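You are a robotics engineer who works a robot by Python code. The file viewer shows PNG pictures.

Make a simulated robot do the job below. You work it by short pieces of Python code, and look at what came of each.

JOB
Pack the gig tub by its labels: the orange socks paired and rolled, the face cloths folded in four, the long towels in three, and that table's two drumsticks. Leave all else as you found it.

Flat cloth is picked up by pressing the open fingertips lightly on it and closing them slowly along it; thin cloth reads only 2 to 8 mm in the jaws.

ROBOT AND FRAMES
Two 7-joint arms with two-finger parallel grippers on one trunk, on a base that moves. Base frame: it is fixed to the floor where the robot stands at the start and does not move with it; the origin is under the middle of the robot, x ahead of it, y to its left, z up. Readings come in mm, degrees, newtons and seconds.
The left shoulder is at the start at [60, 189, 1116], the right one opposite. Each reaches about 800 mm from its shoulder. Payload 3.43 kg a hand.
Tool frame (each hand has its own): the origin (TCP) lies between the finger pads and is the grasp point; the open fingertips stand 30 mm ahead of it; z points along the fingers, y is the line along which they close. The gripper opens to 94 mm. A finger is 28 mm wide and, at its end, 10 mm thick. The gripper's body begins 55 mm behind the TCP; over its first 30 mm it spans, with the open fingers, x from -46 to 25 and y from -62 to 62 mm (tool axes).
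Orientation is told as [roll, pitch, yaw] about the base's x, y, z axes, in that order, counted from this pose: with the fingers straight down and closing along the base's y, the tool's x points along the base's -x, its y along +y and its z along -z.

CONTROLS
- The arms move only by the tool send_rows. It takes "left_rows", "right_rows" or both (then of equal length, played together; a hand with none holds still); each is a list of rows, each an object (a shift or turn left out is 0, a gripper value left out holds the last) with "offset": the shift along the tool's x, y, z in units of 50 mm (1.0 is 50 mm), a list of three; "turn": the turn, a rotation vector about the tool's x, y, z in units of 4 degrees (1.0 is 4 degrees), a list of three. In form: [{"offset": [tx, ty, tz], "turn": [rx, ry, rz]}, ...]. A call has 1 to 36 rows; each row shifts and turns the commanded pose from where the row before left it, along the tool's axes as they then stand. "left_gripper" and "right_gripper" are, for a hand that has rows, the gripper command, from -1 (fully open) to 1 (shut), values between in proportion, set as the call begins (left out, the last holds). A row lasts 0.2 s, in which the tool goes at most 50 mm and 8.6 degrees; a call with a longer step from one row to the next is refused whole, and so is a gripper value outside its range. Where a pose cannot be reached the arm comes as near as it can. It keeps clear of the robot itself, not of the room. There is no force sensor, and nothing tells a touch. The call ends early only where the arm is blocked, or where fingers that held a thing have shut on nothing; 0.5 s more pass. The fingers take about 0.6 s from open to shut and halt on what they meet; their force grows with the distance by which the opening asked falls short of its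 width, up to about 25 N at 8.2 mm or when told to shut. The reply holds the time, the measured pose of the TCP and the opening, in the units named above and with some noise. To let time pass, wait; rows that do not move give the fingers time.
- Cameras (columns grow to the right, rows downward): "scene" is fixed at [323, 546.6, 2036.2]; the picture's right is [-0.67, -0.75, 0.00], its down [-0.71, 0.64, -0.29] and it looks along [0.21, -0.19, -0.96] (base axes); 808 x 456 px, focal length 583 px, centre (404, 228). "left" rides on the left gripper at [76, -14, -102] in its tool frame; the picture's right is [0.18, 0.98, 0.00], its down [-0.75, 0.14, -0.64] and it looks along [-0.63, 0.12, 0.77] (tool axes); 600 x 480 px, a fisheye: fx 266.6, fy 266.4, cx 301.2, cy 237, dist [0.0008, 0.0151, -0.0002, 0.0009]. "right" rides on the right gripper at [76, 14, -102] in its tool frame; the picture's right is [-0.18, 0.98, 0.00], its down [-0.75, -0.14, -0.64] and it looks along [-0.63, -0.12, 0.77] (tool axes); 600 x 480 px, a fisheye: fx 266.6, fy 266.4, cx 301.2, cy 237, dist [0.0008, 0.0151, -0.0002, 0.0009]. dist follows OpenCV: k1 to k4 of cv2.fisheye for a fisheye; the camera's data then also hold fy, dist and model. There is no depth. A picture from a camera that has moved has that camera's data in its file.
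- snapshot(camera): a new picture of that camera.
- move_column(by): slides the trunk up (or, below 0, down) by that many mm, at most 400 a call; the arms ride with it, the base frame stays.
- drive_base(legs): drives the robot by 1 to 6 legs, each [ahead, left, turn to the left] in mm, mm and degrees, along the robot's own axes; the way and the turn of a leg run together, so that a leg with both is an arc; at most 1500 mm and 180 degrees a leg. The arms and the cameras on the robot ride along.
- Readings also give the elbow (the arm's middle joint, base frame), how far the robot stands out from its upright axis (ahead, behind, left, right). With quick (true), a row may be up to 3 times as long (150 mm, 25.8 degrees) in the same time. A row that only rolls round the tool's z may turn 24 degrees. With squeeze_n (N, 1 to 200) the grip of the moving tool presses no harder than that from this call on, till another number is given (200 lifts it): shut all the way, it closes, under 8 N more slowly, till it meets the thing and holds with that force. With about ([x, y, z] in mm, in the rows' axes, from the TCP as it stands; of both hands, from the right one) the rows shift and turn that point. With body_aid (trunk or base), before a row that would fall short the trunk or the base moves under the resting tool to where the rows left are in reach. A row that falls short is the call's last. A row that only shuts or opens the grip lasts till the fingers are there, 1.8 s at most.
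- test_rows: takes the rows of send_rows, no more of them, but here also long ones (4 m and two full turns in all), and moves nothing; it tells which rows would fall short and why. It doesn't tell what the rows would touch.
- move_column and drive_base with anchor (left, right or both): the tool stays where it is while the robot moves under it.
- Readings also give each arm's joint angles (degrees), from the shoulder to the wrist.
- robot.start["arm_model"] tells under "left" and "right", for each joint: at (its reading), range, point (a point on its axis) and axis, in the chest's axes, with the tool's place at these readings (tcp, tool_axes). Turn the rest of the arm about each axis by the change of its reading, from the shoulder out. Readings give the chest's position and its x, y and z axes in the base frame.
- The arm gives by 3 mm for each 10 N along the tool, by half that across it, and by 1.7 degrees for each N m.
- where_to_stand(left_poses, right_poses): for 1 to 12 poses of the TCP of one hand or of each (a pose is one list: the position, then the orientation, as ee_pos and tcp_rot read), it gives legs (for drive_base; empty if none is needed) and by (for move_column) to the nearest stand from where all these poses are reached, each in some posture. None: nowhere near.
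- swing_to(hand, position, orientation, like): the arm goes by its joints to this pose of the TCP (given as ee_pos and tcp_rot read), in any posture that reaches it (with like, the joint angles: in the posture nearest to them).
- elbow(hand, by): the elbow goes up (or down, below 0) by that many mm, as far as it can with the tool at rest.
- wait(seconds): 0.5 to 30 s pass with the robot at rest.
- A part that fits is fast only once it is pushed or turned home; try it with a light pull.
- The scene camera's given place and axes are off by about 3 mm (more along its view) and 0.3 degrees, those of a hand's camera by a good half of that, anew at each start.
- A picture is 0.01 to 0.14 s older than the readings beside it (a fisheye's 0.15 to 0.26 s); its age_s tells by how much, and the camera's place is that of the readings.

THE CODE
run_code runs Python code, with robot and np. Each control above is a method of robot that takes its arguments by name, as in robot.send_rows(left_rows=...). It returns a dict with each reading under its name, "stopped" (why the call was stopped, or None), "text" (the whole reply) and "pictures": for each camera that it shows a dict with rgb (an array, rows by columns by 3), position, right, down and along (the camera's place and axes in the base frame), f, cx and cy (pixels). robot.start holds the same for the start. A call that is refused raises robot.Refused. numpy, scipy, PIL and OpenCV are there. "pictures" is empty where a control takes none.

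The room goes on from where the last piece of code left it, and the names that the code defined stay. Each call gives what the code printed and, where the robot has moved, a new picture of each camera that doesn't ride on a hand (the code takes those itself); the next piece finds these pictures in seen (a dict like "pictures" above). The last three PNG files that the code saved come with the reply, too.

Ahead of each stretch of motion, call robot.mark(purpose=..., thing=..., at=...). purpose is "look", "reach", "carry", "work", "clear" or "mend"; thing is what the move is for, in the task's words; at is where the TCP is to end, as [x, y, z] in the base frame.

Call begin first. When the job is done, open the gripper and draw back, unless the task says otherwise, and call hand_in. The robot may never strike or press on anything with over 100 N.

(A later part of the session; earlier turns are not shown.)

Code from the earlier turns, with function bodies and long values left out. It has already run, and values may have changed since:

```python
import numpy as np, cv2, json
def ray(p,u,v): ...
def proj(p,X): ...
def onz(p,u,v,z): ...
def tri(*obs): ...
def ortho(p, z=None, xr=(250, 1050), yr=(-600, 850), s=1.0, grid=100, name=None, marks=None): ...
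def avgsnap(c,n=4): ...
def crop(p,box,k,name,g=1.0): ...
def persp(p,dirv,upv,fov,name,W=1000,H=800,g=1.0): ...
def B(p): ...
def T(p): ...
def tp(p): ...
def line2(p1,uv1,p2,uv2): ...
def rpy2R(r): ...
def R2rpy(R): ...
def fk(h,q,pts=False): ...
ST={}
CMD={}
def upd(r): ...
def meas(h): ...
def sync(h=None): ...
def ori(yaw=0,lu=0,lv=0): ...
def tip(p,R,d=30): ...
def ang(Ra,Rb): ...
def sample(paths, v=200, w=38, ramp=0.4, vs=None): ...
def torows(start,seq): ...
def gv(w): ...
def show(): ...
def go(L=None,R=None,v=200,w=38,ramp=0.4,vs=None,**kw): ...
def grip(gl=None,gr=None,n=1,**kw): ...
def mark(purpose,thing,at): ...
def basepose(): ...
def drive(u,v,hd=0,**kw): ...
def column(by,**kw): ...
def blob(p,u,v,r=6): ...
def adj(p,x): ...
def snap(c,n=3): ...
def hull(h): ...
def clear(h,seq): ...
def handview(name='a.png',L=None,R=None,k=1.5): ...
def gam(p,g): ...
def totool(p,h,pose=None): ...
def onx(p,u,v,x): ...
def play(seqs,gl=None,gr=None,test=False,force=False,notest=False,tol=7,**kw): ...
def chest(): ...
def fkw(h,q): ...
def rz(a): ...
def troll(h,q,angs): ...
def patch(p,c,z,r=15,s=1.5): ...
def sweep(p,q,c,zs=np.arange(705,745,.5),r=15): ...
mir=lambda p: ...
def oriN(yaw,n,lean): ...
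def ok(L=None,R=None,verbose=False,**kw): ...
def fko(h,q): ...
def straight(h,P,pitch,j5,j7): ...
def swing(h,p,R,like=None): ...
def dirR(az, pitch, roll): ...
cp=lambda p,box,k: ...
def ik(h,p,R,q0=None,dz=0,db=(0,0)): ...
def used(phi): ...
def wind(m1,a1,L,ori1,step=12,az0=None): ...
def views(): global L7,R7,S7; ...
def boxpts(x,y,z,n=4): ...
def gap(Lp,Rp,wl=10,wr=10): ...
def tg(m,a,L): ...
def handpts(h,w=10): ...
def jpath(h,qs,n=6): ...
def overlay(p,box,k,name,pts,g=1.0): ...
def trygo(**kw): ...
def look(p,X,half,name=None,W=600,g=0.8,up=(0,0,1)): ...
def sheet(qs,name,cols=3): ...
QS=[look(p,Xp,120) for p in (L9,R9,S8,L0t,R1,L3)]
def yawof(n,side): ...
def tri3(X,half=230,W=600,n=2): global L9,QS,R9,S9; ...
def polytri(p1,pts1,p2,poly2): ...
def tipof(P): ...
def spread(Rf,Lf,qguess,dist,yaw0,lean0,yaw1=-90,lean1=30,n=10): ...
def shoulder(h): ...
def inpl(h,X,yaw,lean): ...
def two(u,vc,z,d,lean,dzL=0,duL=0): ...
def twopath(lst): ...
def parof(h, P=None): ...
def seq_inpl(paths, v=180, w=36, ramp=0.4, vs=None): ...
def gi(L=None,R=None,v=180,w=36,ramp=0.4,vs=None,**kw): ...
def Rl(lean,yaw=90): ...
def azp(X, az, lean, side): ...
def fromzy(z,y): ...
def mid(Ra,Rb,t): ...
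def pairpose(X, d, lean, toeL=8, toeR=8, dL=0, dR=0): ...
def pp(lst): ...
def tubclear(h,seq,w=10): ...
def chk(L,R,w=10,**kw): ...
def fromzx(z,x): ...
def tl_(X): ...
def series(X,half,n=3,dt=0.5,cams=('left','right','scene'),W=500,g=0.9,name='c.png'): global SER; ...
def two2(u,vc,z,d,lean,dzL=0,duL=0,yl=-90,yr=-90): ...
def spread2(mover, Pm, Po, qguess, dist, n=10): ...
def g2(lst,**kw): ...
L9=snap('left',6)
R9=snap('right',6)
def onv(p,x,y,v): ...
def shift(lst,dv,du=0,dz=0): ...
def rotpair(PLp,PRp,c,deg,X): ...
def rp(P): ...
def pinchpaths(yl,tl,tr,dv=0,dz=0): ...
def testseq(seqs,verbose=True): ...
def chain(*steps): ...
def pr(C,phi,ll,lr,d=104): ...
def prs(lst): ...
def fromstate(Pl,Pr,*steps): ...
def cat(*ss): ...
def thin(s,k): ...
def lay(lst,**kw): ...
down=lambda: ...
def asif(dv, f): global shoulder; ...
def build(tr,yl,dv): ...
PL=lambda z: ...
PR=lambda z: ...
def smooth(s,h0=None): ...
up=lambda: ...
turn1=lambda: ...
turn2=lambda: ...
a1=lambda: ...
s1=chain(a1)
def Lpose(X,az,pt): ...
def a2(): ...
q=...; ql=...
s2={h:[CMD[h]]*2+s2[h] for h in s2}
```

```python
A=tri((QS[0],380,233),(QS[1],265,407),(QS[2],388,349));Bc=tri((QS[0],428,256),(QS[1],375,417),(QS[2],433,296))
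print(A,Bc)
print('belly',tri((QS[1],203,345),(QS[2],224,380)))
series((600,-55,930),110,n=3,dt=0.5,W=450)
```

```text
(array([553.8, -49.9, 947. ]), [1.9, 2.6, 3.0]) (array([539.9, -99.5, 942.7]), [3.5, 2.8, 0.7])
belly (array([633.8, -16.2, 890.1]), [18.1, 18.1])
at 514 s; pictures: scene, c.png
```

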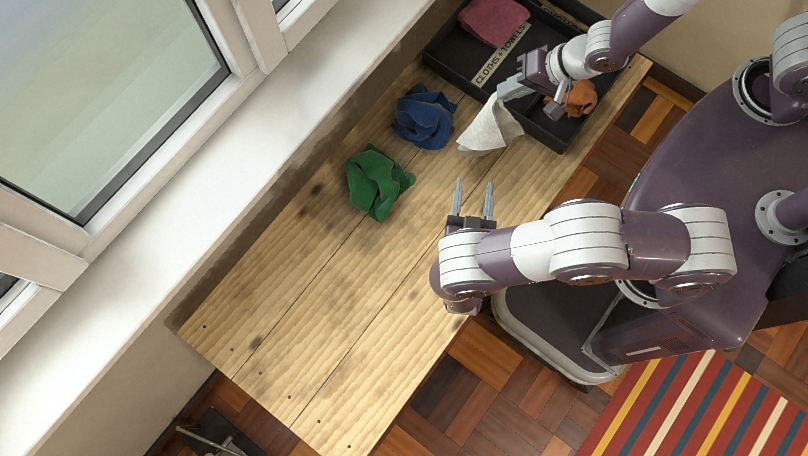

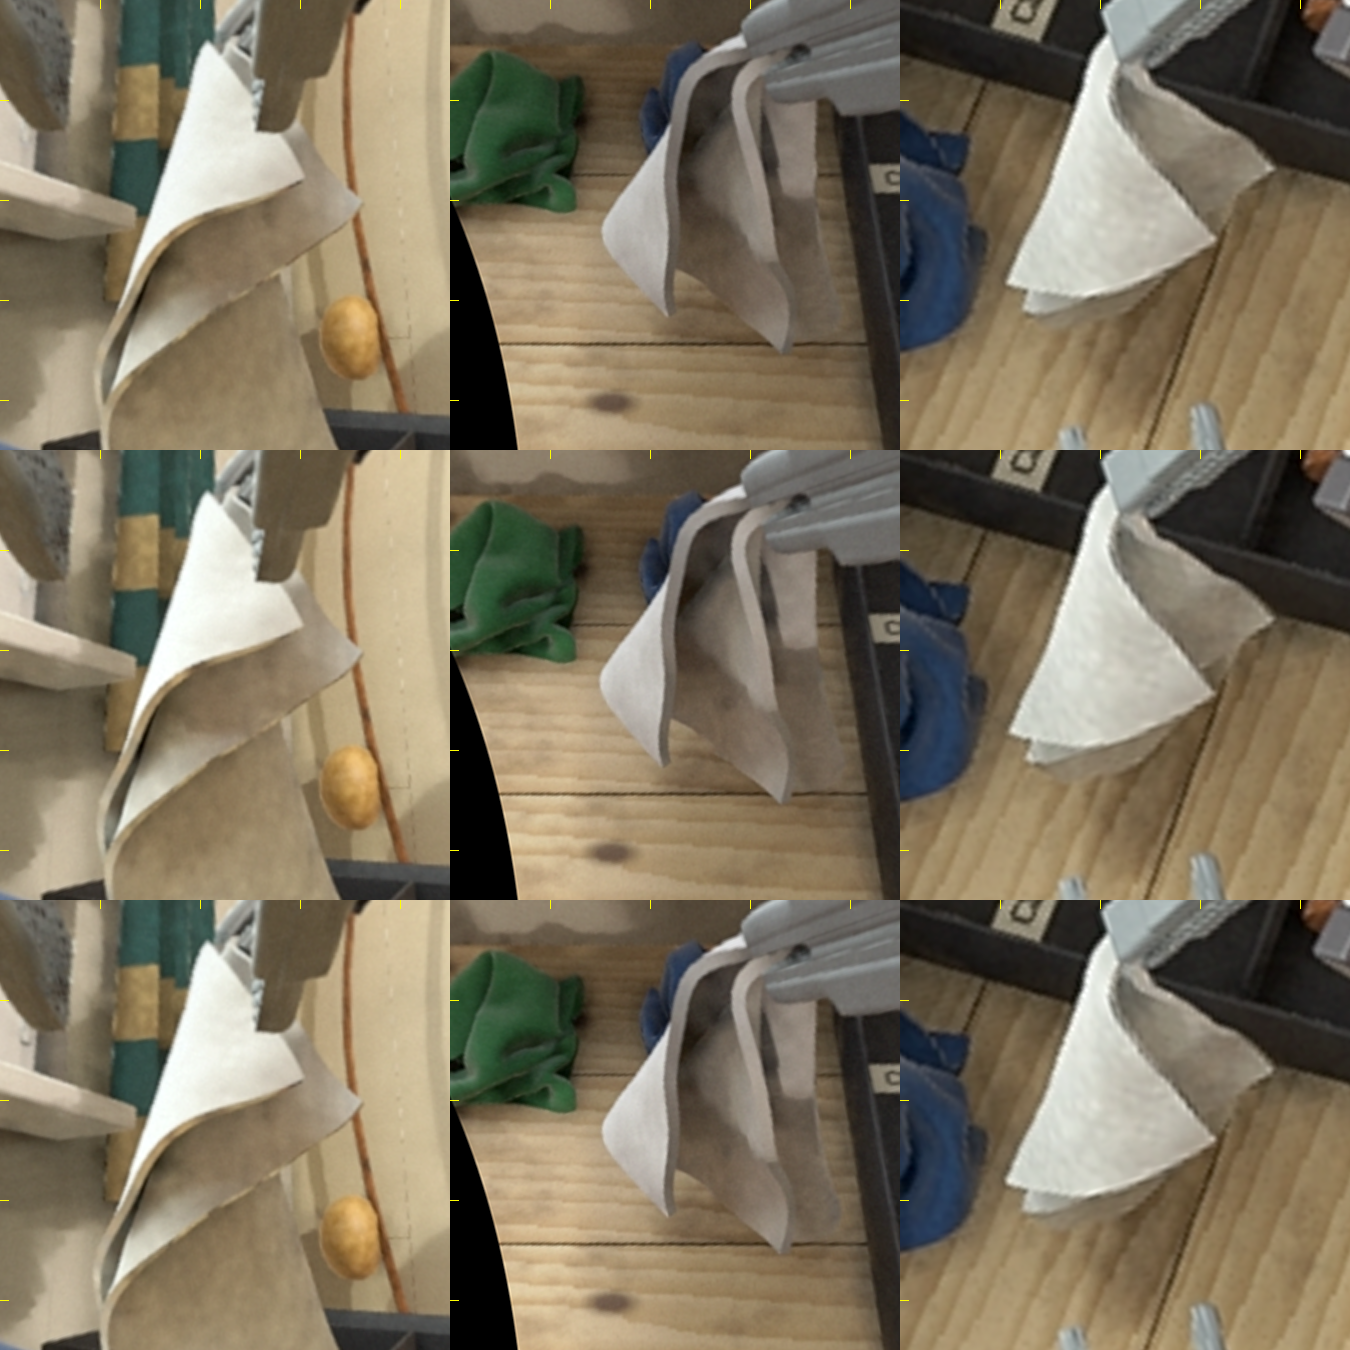

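```python
Q=SER[2]
A=tri((Q[0],302,181),(Q[1],217,317),(Q[2],315,240));Bc=tri((Q[0],360,201),(Q[1],335,352),(Q[2],373,170));print(A,Bc)
print('A top');At=polytri(Q[2],[(297,220),(280,200),(245,155),(220,110)],Q[1],[(217,317),(220,260),(222,200),(228,130),(240,85),(270,58)])
print('A side');As=polytri(Q[2],[(292,255),(270,268),(220,287),(170,297),(130,292)],Q[0],[(302,181),(260,193),(220,207),(190,224),(160,255),(130,300),(110,345),(98,375)])
print('B top');Bt=polytri(Q[2],[(360,158),(345,145),(320,127),(290,112),(260,88)],Q[1],[(335,352),(335,300),(315,240),(300,180),(290,120),(300,70)])
print('B side');Bs=polytri(Q[1],[(310,335),(290,318),(260,292),(230,270)],Q[0],[(360,201),(320,236),(280,271),(240,296),(200,322),(160,350),(120,392)])
print(tipof(meas('right')).round(1))
```

```text
(array([554.6, -52.1, 945.3]), [3.8, 2.9, 1.9]) (array([540.3, -99.7, 944.8]), [4.3, 3.0, 1.3])
A top
(297, 220) (array([563.1, -52.8, 963. ]), [0.0, 0.0]) [219. 279.]
(280, 200) (array([572.1, -53.4, 976.8]), [0.0, 0.0]) [220. 246.]
(245, 155) (array([ 590.3,  -55.1, 1007.5]), [0.0, 0.0]) [225. 164.]
(220, 110) (array([ 604.2,  -60.5, 1032.5]), [0.1, 0.1]) [243.  82.]
A side
(292, 255) (array([562.3, -44.3, 942.2]), [0.0, 0.0]) [288. 185.]
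(270, 268) (array([570.7, -36.2, 938.1]), [0.0, 0.0]) [263. 192.]
(220, 287) (array([591.8, -23.4, 927.8]), [0.0, 0.0]) [206. 215.]
(170, 297) (array([616.5, -19.7, 907.1]), [0.1, 0.1]) [153. 265.]
(130, 292) (array([641.2, -27.3, 880.7]), [0.0, 0.0]) [118. 328.]
B top
(360, 158) (array([545.9, -99.8, 952.7]), [0.1, 0.1]) [335. 328.]
(345, 145) (array([553.5, -98. , 964.4]), [0.1, 0.1]) [335. 303.]
(320, 127) (array([563.8, -86.8, 995.5]), [0.0, 0.0]) [319. 251.]
(290, 112) (array([ 576.6,  -79.3, 1015.1]), [0.0, 0.0]) [303. 191.]
(260, 88) (array([ 589.6,  -73.6, 1039.2]), [0.0, 0.0]) [292. 110.]
B side
(310, 335) (array([544.8, -91.3, 941.6]), [0.0, 0.0]) [356. 205.]
(290, 318) (array([554.2, -84.5, 931.6]), [0.0, 0.0]) [334. 223.]
(260, 292) (array([570.7, -72.5, 914.1]), [0.0, 0.0]) [295. 258.]
(230, 270) (array([586.5, -57.8, 899.1]), [0.1, 0.1]) [253. 288.]
[ 610.7  -87.9 1043.6]
at 514 s; pictures: none, as the robot has not moved
```

```python
s=chain(lambda:{'right':seq_inpl({'right':[(675,-110,1085,-125,42)]},v=100,w=30)['right']})
sL=sample({'left':[Lpose((585,5,1015),-36,-20)]},v=60,w=14)['left']
sR=s['right']
while len(sL)<len(sR): sL.append(sL[-1])
while len(sR)<len(sL): sR.append(sR[-1])
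s={'left':sL,'right':sR}
print([gap(a,b,70,10) for a,b in zip(sL,sR)]);print(ik('right',*sR[-1],q0=[-25,8,54,100,2,-15,150]),ik('left',*sL[-1]))
if testseq(s):
    mark('mend','face cloths',(565,20,1025))
    play(s,gl=70);robot.wait(seconds=1.5);show()
    tri3((670,-60,990),130,n=1)
```

```text
[150, 146, 141, 137, 133, 130, 127, 125, 121, 117, 114, 111, 111, 112]
(array([-23.,   8.,  51.,  96.,   0., -16., 147.]), 0.0) (array([ 17.,  44.,  48., 114., -48., -86., -20.]), 0.0)
14 1 every row is in reach
left [ 562.2   21.9 1026.3] z [ 0.76 -0.55 -0.34] y [0.59 0.81 0.  ] w 70.2 err [-0.   0.4  1. ] 0.3 q [17.0, 41.0, 53.0, 112.0, -48.0, -86.0, -20.0]
right [ 655.1 -117.2 1107.7] z [ 0.62  0.25 -0.74] y [ 0.69 -0.62  0.37] w 2.9 err [-1.3  0.3  0.4] 0.3 q [-24.0, 7.0, 52.0, 96.0, 2.0, -17.0, 145.0]
base [ 176. -105.] -0.4 chest z 1280.1 t 517.1
at 520 s; pictures: scene, b.png, a.png
```

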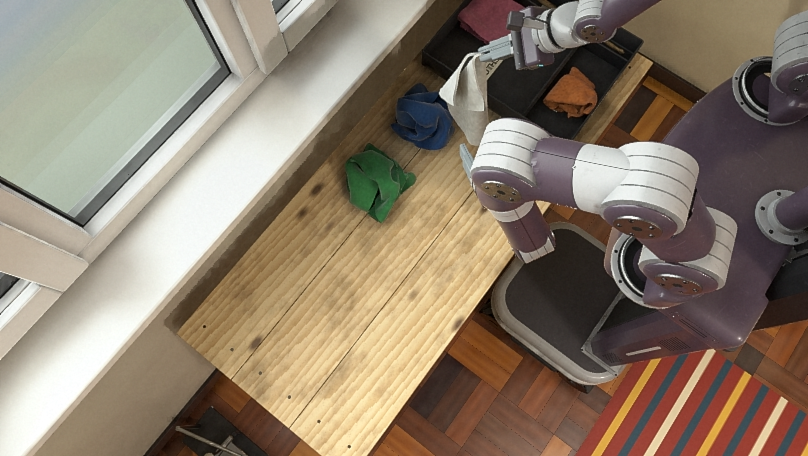

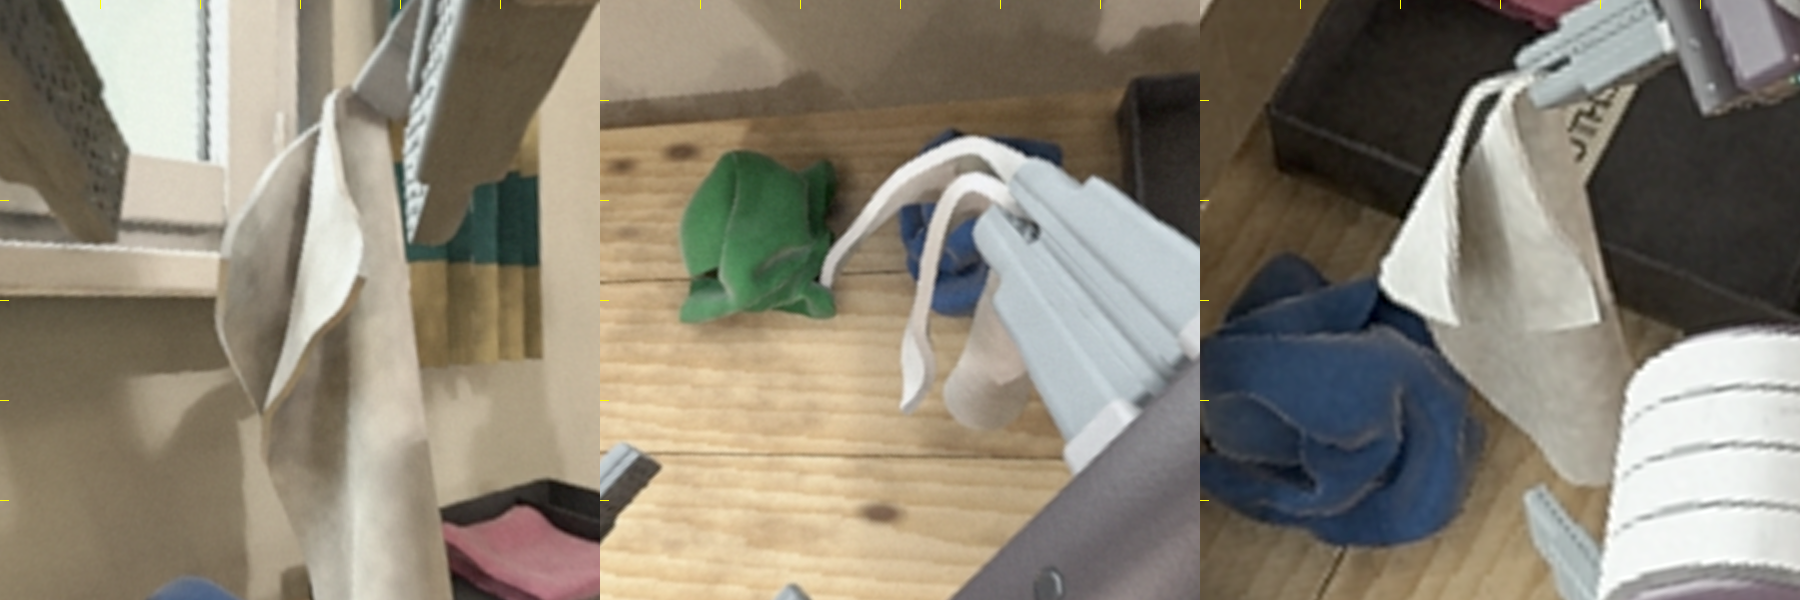

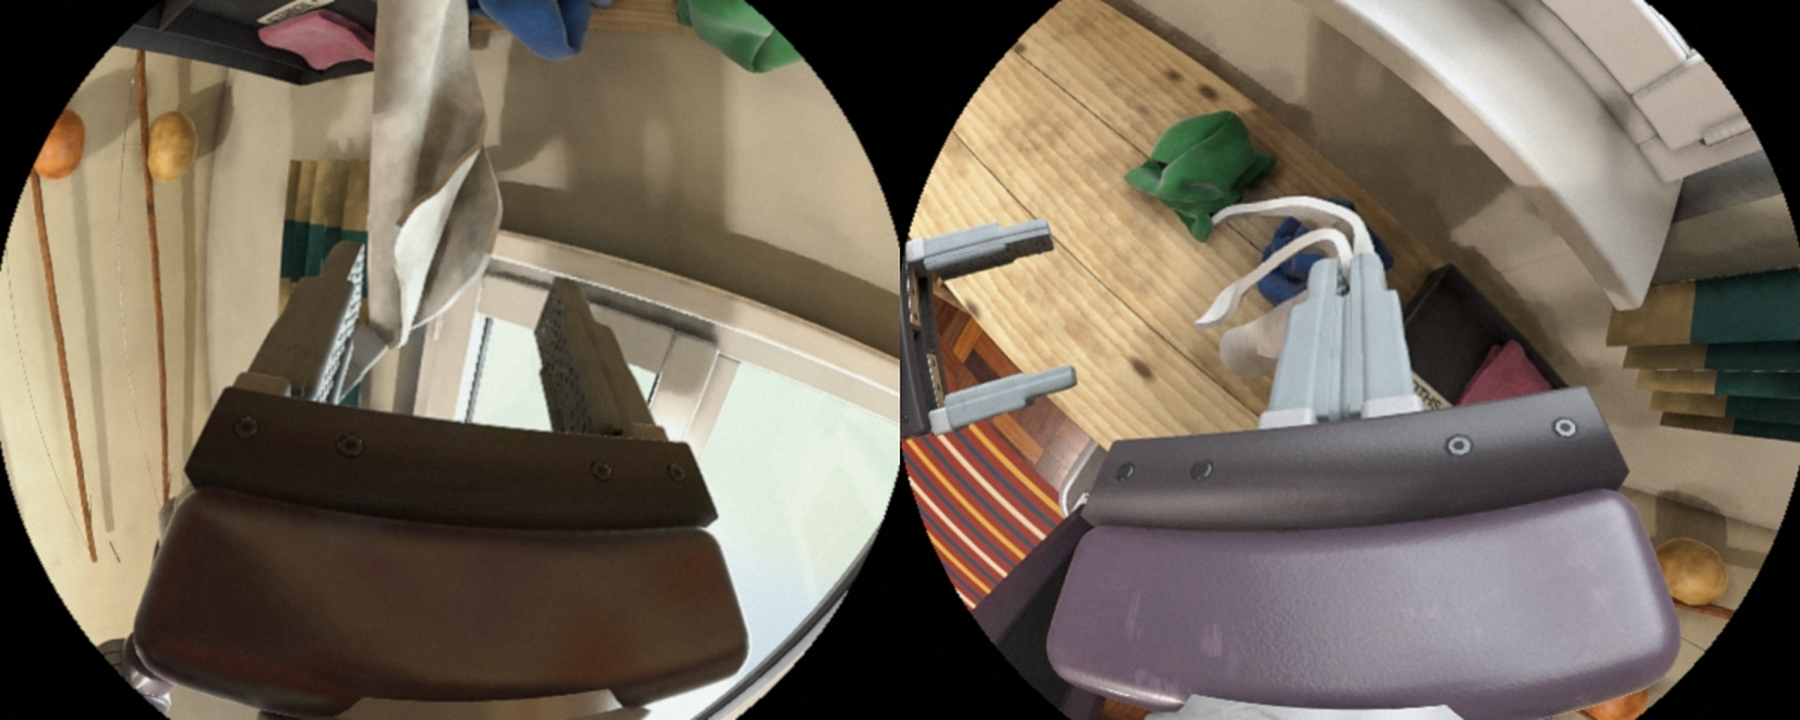

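```python
Q=QS
A=tri((Q[0],222,260),(Q[1],226,288),(Q[2],257,325));Bc=tri((Q[0],363,275),(Q[1],304,411),(Q[2],400,323));print(A,Bc)
print('A top');At=polytri(Q[2],[(253,280),(250,230),(256,180),(266,130)],Q[1],[(226,288),(232,255),(270,205),(310,165),(360,145),(400,155)])
print('A side');As=polytri(Q[2],[(235,316),(212,303),(185,285)],Q[0],[(222,260),(218,300),(222,340),(240,375),(262,412)])
print('B top');Bt=polytri(Q[2],[(390,280),(365,250),(335,200),(315,150)],Q[1],[(304,411),(325,380),(328,350),(320,320),(326,260),(340,205),(370,182)])
print('B side');Bs=polytri(Q[2],[(370,327),(340,329),(300,326),(265,322)],Q[0],[(363,275),(350,305),(325,330),(300,365),(280,395),(265,420)])
print(tipof(meas('right')).round(1))
```

```text
(array([ 675.9,  -29.9, 1006.8]), [3.9, 3.3, 2.6]) (array([624.6, -61.7, 999.6]), [3.2, 2.1, 1.3])
A top
(253, 280) (array([ 682.8,  -40.9, 1028. ]), [0.0, 0.0]) [235. 251.]
(250, 230) (array([ 690.3,  -54.1, 1043.6]), [0.0, 0.0]) [260. 218.]
(256, 180) (array([ 693.3,  -66.7, 1062.6]), [0.0, 0.0]) [286. 189.]
(266, 130) (array([ 695.4,  -81.2, 1079. ]), [0.0, 0.0]) [327. 158.]
A side
(235, 316) (array([ 687.7,  -31.8, 1007.4]), [0.5, 0.5]) [222. 260.]
(212, 303) (array([ 700.8,  -37. , 1001.2]), [0.0, 0.0]) [220. 275.]
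(185, 285) (array([717.7, -44.3, 992.5]), [0.0, 0.0]) [219. 295.]
B top
(390, 280) (array([ 633.5,  -72.3, 1015. ]), [0.0, 0.0]) [322. 384.]
(365, 250) (array([ 646.8,  -75.3, 1025.9]), [0.0, 0.0]) [327. 346.]
(335, 200) (array([ 662. ,  -77. , 1053.3]), [0.1, 0.1]) [323. 291.]
(315, 150) (array([ 673.7,  -82.4, 1076.4]), [0.0, 0.0]) [332. 235.]
B side
(370, 327) (array([637.4, -61.7, 988.1]), [0.0, 0.0]) [350. 305.]
(340, 329) (array([650.8, -60.2, 978.6]), [0.1, 0.1]) [327. 328.]
(300, 326) (array([670.8, -61.8, 963.2]), [0.1, 0.1]) [303. 361.]
(265, 322) (array([689.2, -64.1, 949.1]), [0.1, 0.1]) [285. 388.]
[ 673.8 -109.7 1085.4]
at 520 s; pictures: none, as the robot has not moved
```

```python
H=np.array([686,-80,1006.])
def LH(phi,rho,pt=-12,z=1008,dc=0):
    e=np.array([np.cos(np.radians(phi)),np.sin(np.radians(phi)),0]);c=np.array([-e[1],e[0],0])
    X=H-e*rho+c*dc;X[2]=z;return Lpose(X,phi,pt)
Lw=[LH(-48,80,-14,1019),LH(-50,24)]
s=sample({'left':Lw},vs=[80,50]);print(min(gap(a,CMD['right'],90,10) for a in s['left']))
if testseq(s):
    mark('reach','face cloths',LH(-50,24)[0])
    play(s,gl=90);show()
    tri3((665,-55,1008),80,n=1)
```

```text
54
12 1 every row is in reach
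left [ 651.4  -38.6 1015.7] z [ 0.63 -0.75 -0.21] y [0.77 0.64 0.  ] w 90.2 err [-0.3  0.5  1.5] 0.2 q [7.0, 52.0, 42.0, 92.0, -55.0, -81.0, -5.0]
right [ 655.3 -117.6 1107.6] z [ 0.62  0.25 -0.74] y [ 0.69 -0.62  0.37] w 2.9 err [-1.1 -0.   0.3] 0.4 q [-24.0, 7.0, 52.0, 96.0, 2.0, -17.0, 145.0]
base [ 176. -105.] -0.4 chest z 1280.1 t 523.0
at 523 s; pictures: scene, b.png, a.png
```

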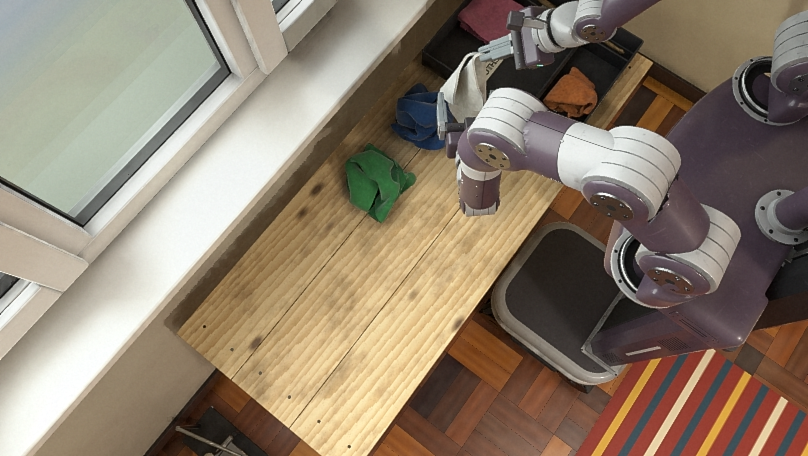

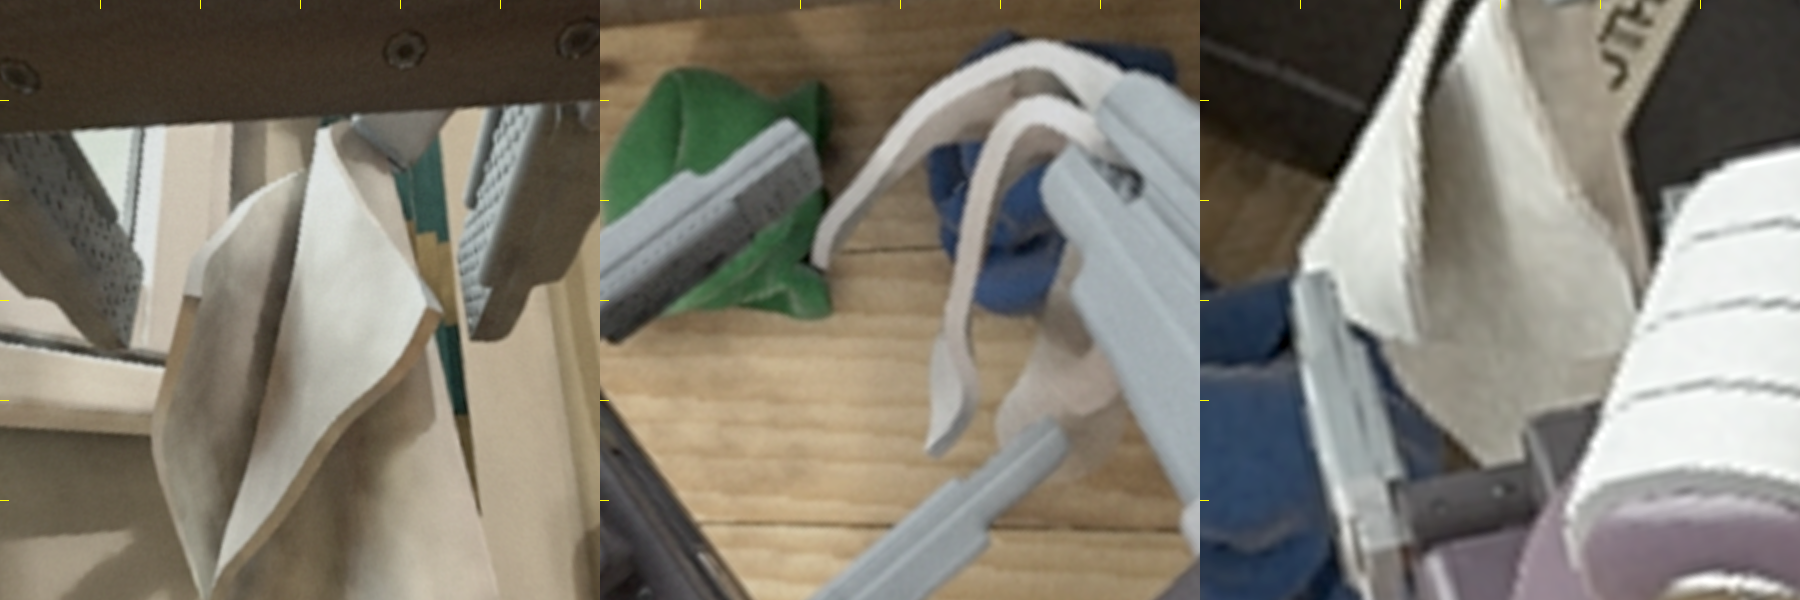

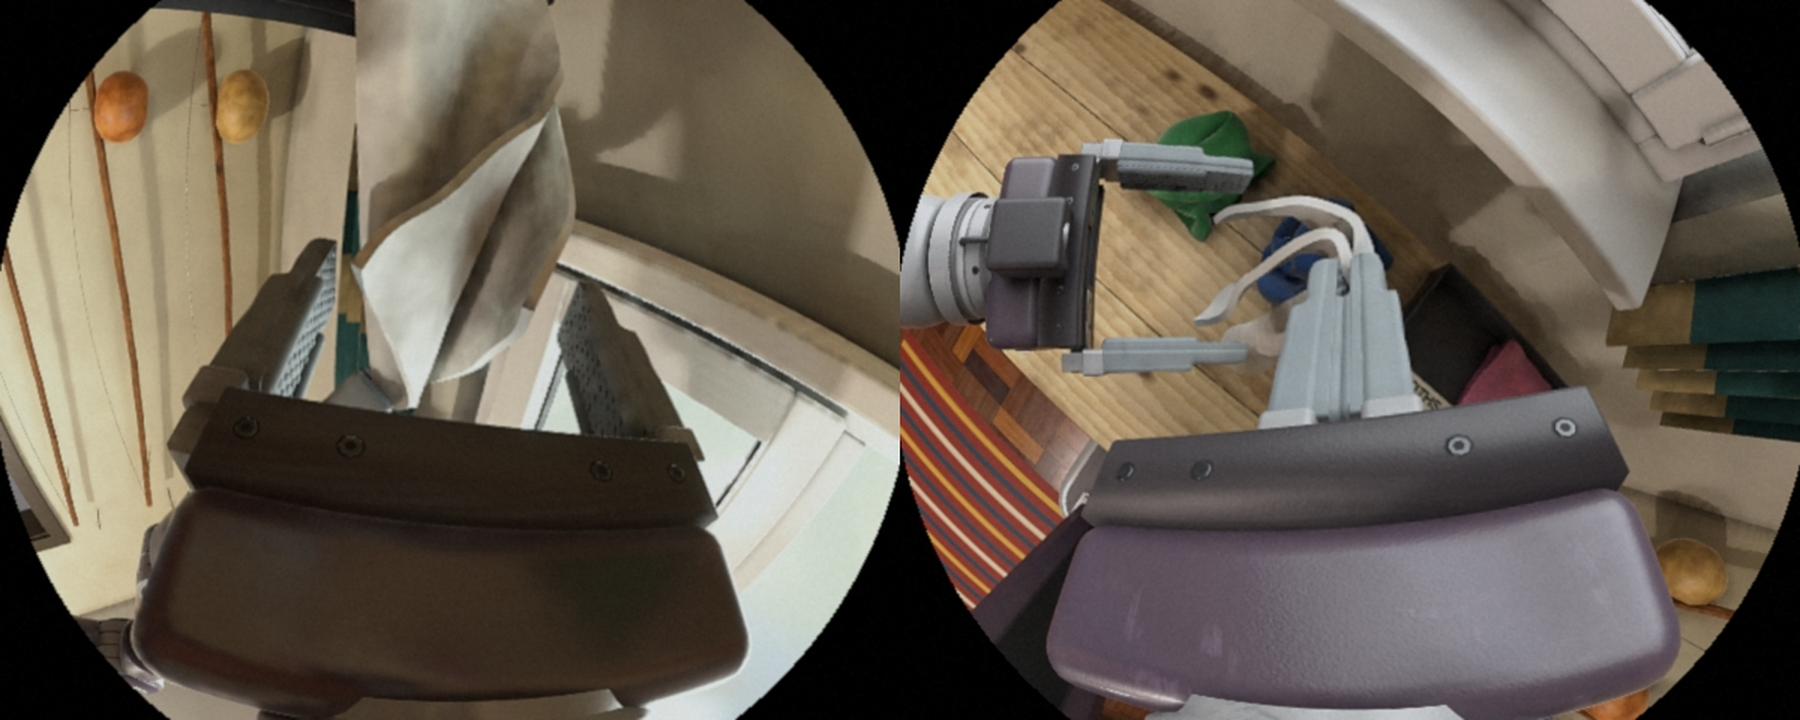

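```python
mark('reach','face cloths',LH(-70,24)[0])
go([LH(-60,23,dc=3)],v=40,w=20,gl=52)
go([LH(-70,22,dc=4)],v=40,w=20,gl=20)
show();tri3((675,-50,1008),70,n=1)
```

```text
left [ 671.5  -30.  1014.9] z [ 0.33 -0.92 -0.21] y [0.94 0.34 0.  ] w 20.2 err [-0.7  0.4  0.7] 0.2 q [12.0, 60.0, 31.0, 79.0, -84.0, -77.0, 9.0]
right [ 655.3 -117.5 1107.6] z [ 0.62  0.25 -0.74] y [ 0.69 -0.62  0.37] w 2.9 err [-1.1  0.1  0.3] 0.4 q [-24.0, 7.0, 52.0, 96.0, 2.0, -17.0, 145.0]
base [ 176. -105.] -0.4 chest z 1280.0 t 526.0
at 526 s; pictures: scene, b.png, a.png
```

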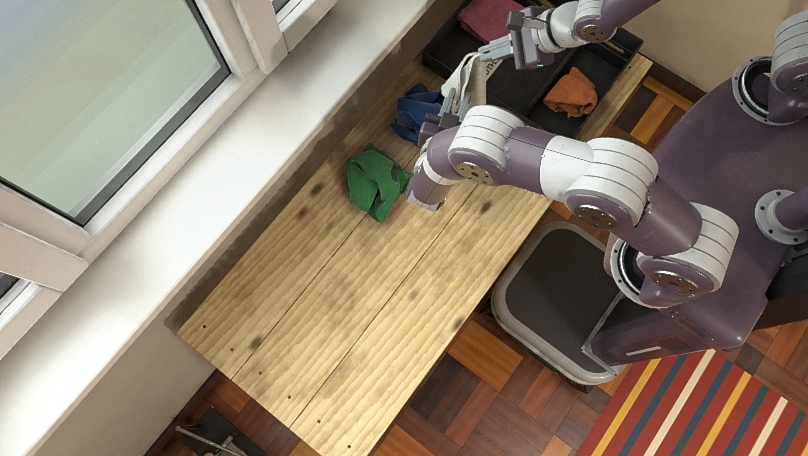

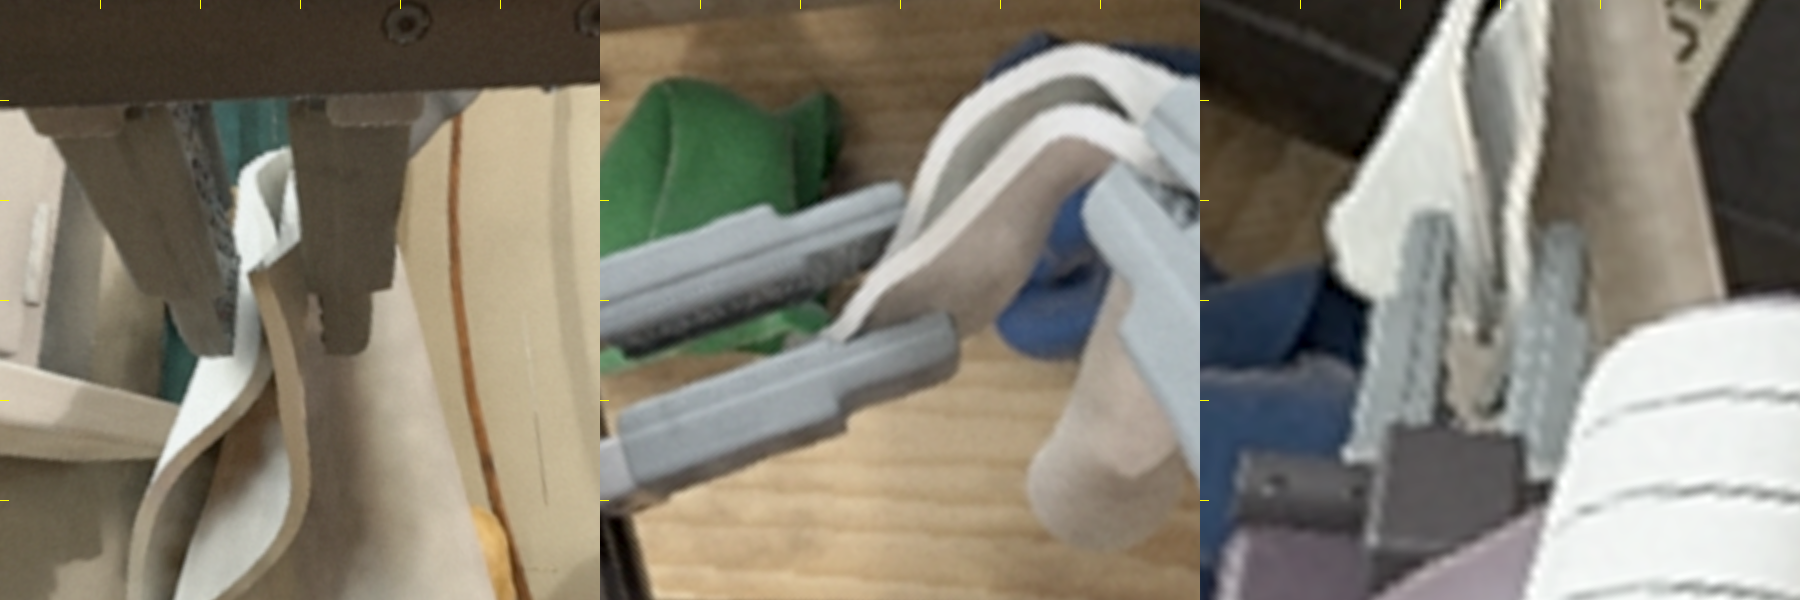

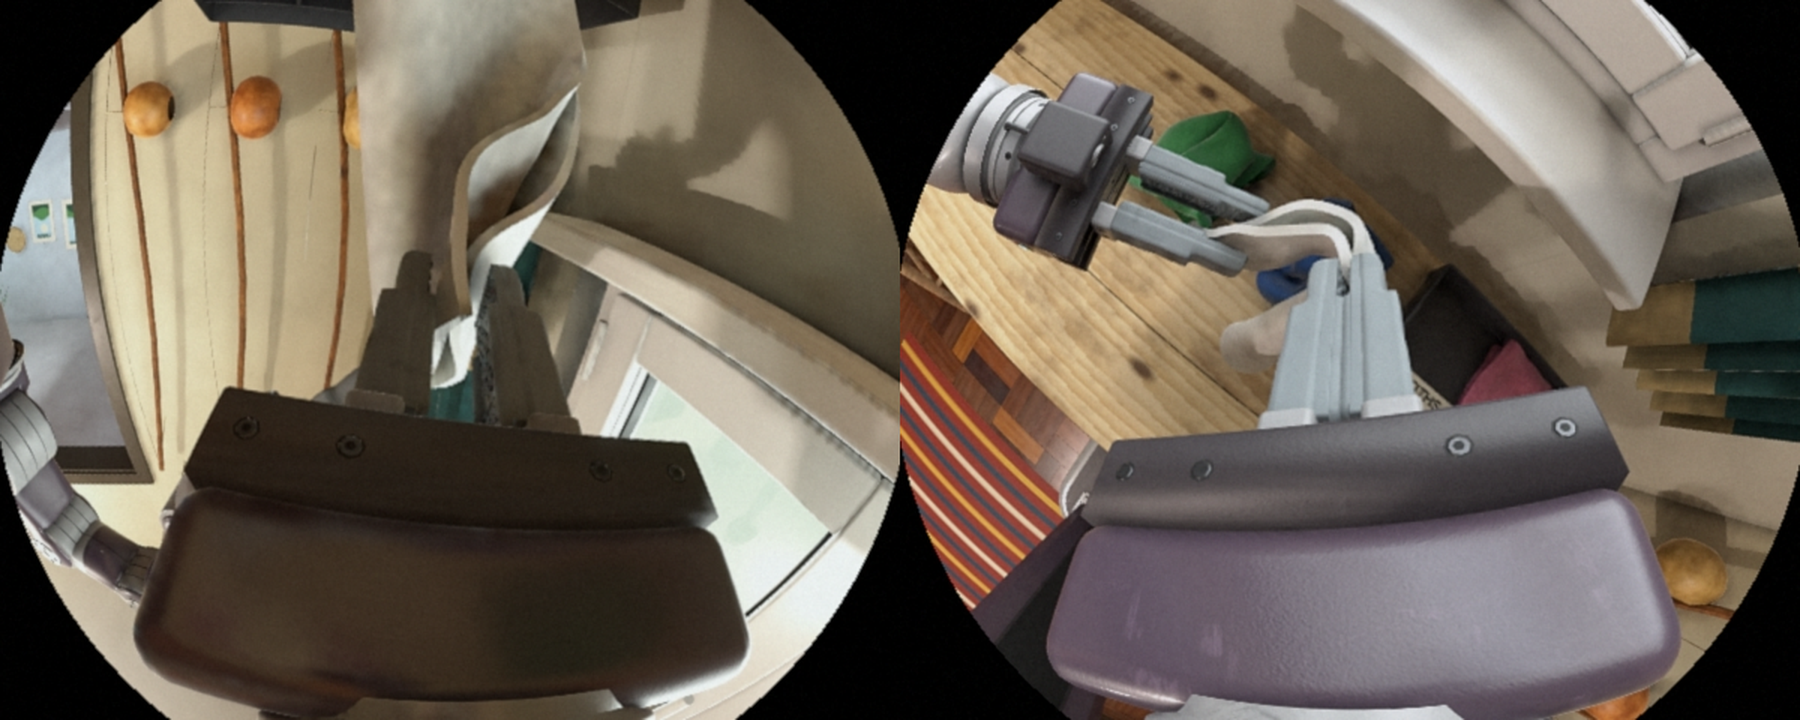

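```python
def intool(h,X):
    p,Rm=meas(h);return ((np.array(X)-p)@Rm).round(1)
Q=QS
for nm,a in (('B',tri((Q[0],250,270),(Q[1],235,338))),('A',tri((Q[0],271,368),(Q[1],282,258)))):
    print(nm,a,intool('left',a[0]))
Z=[look(L9,(675,-40,1005),35,W=700),look(R9,(675,-40,1005),35,W=700)];sheet(Z,'c.png')
```

```text
B (array([ 671.5,  -30.2, 1005.9]), [5.6, 5.6]) [ 8.8 -0.1  2.1]
A (array([684.8, -44.9, 993.3]), [4.7, 4.7]) [17.3  7.4 22.6]
at 526 s; pictures: none, as the robot has not moved
```

View /workdir/runs/start0/c.png

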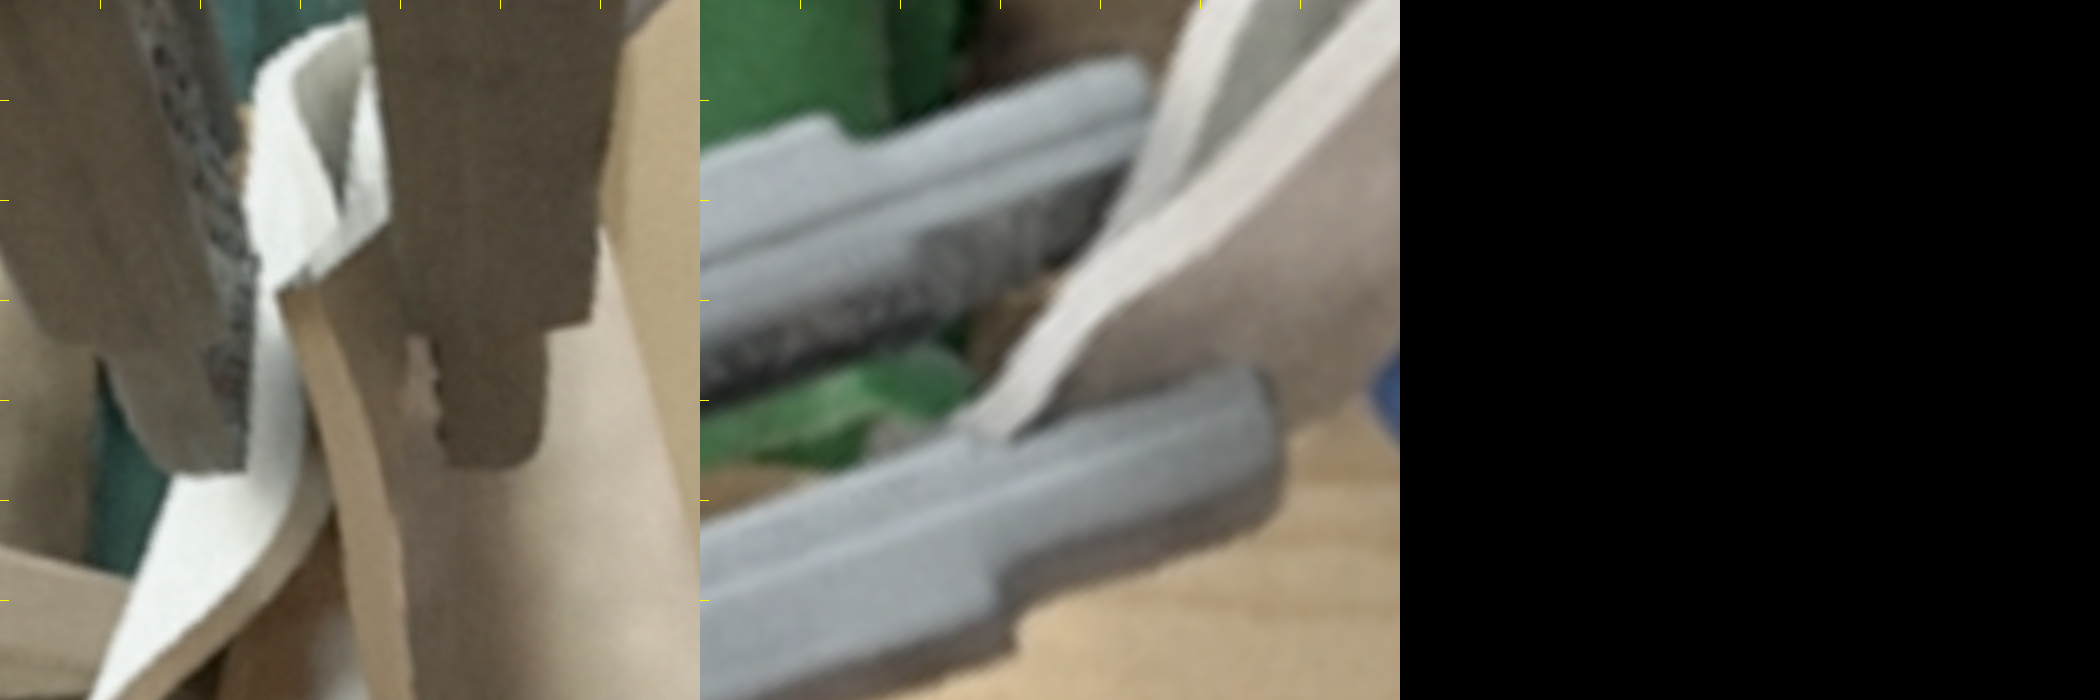

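```python
go([LH(-82,19,z=1004,dc=10)],v=40,w=20,gl=15)
show();tri3((688,-45,1004),45,n=1)
```

```text
left [ 688.4  -29.7 1011.3] z [ 0.14 -0.97 -0.21] y [0.99 0.14 0.  ] w 14.3 err [-0.8  1.   1.1] 0.1 q [12.0, 69.0, 24.0, 67.0, -97.0, -80.0, 21.0]
right [ 655.3 -117.5 1107.6] z [ 0.62  0.25 -0.74] y [ 0.69 -0.62  0.37] w 2.9 err [-1.1  0.1  0.3] 0.4 q [-24.0, 7.0, 52.0, 96.0, 2.0, -17.0, 145.0]
base [ 176. -105.] -0.4 chest z 1280.0 t 527.6
at 528 s; pictures: scene, b.png, a.png
```

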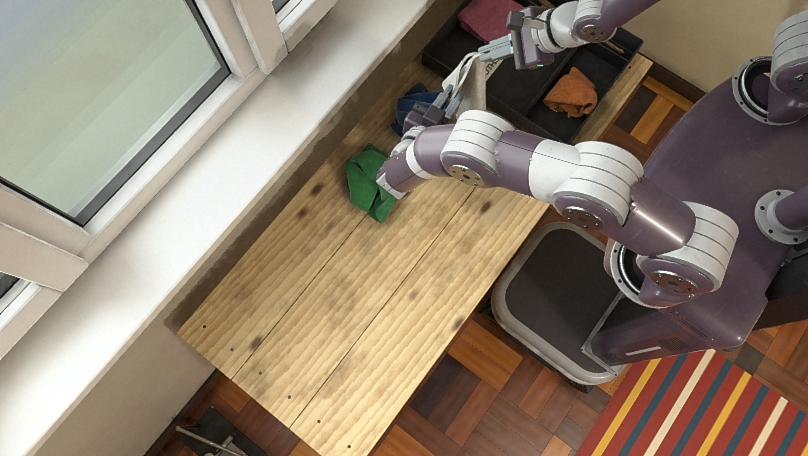

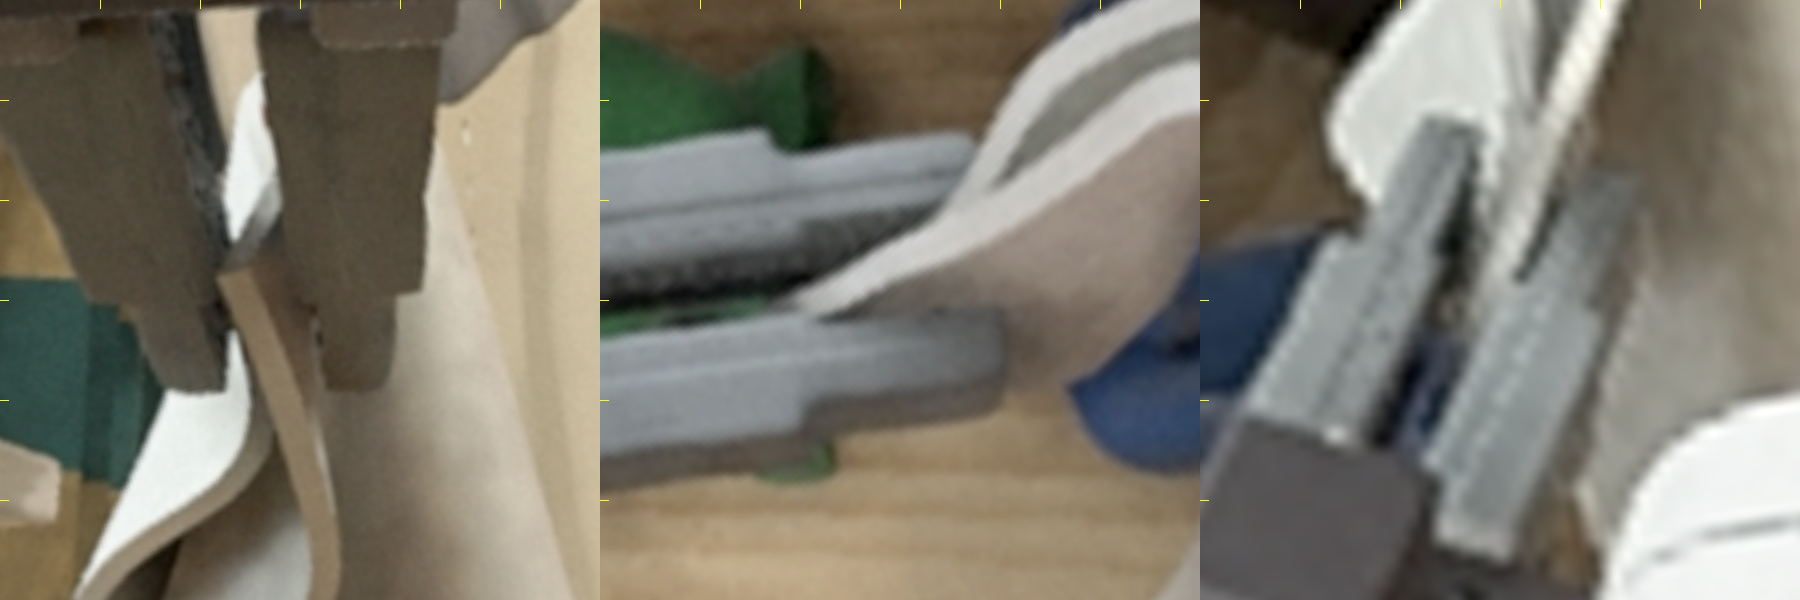

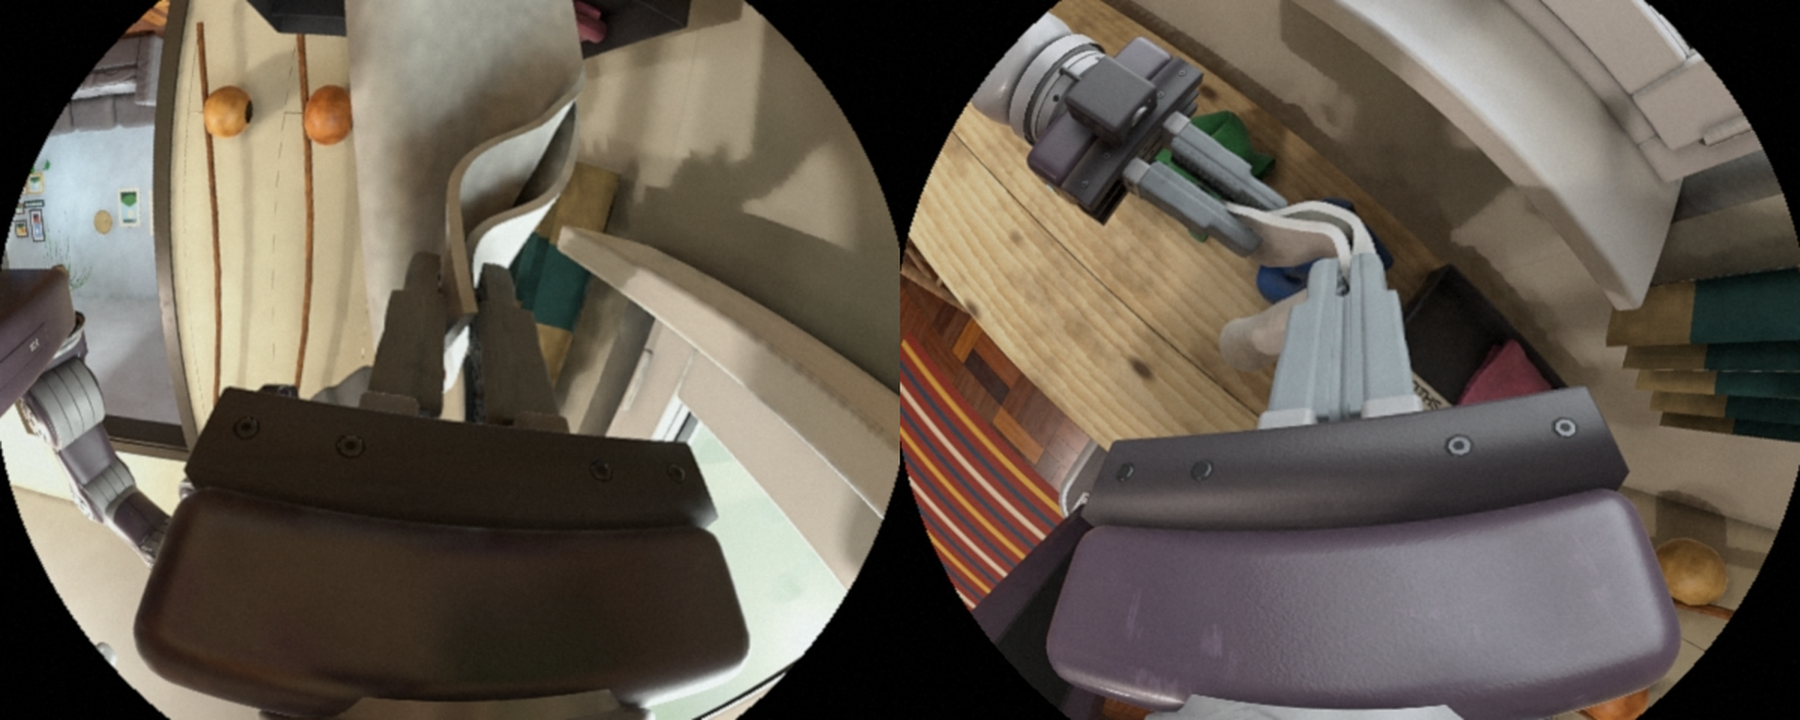

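```python
Q=QS;tR=tipof(meas('right'))
for nm,px in (('A',(233,332)),('B',(225,275))):
    o,d=ray(Q[0],*px)
    for t in range(118,156,5):
        X=o+d*t;print(nm,intool('left',X),round(np.linalg.norm(X-tR)),proj(Q[1],X).round(),proj(Q[2],X).round())
for nm,X in (('pad tip top far',(-14,7,30)),('pad tip bottom far',(14,7,30))):
    p,Rm=meas('left');X=p+Rm@np.array(X);print(nm,proj(Q[0],X).round(),proj(Q[1],X).round(),proj(Q[2],X).round())
```

```text
A [18.6  4.4 -0.6] 127 [191. 298.] [213. 429.]
A [16.2  5.1  3.7] 123 [216. 286.] [219. 397.]
A [13.8  5.9  8. ] 119 [242. 273.] [225. 365.]
A [11.4  6.6 12.3] 115 [268. 260.] [231. 333.]
A [ 9.   7.3 16.6] 112 [294. 247.] [236. 301.]
A [ 6.6  8.1 21. ] 108 [321. 234.] [242. 269.]
A [ 4.2  8.8 25.3] 105 [348. 221.] [248. 237.]
A [ 1.8  9.6 29.6] 102 [376. 207.] [254. 206.]
B [12.5  5.2 -4.5] 124 [163. 285.] [202. 419.]
B [ 9.8  6.  -0.3] 120 [187. 272.] [207. 387.]
B [7.1 6.8 3.8] 116 [212. 259.] [213. 354.]
B [4.5 7.5 8. ] 112 [237. 245.] [218. 321.]
B [ 1.8  8.3 12.2] 108 [263. 231.] [224. 289.]
B [-0.9  9.1 16.3] 104 [289. 217.] [229. 256.]
B [-3.6  9.8 20.5] 100 [316. 202.] [234. 224.]
B [-6.2 10.6 24.6] 97 [343. 187.] [240. 191.]
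pad tip top far [253. 253.] [385. 187.] [278. 139.]
pad tip bottom far [245. 401.] [379. 248.] [265. 262.]
at 528 s; pictures: none, as the robot has not moved
```

```python
p,Rm=CMD['left']
go([(p+Rm@np.array([0,9,2.]),Rm),(p+Rm@np.array([1,9,9.]),Rm)],v=25,gl=32)
play({'left':[(p+Rm@np.array([1,y,9.]),Rm) for y in (8,7,6,6,6,6)]},gl=0,squeeze_n=25,notest=True)
show();tri3((695,-50,1004),60,n=1)
```

```text
left [ 696.4  -37.7 1008.4] z [ 0.14 -0.97 -0.21] y [0.99 0.14 0.  ] w 7.4 err [0.1 0.8 1. ] 0.2 q [11.0, 70.0, 23.0, 66.0, -96.0, -79.0, 22.0]
right [ 655.4 -117.5 1107.5] z [ 0.62  0.25 -0.74] y [ 0.69 -0.62  0.37] w 2.9 err [-1.   0.1  0.2] 0.4 q [-24.0, 7.0, 52.0, 96.0, 2.0, -17.0, 145.0]
base [ 176. -105.] -0.4 chest z 1280.0 t 531.6
at 532 s; pictures: scene, b.png, a.png
```

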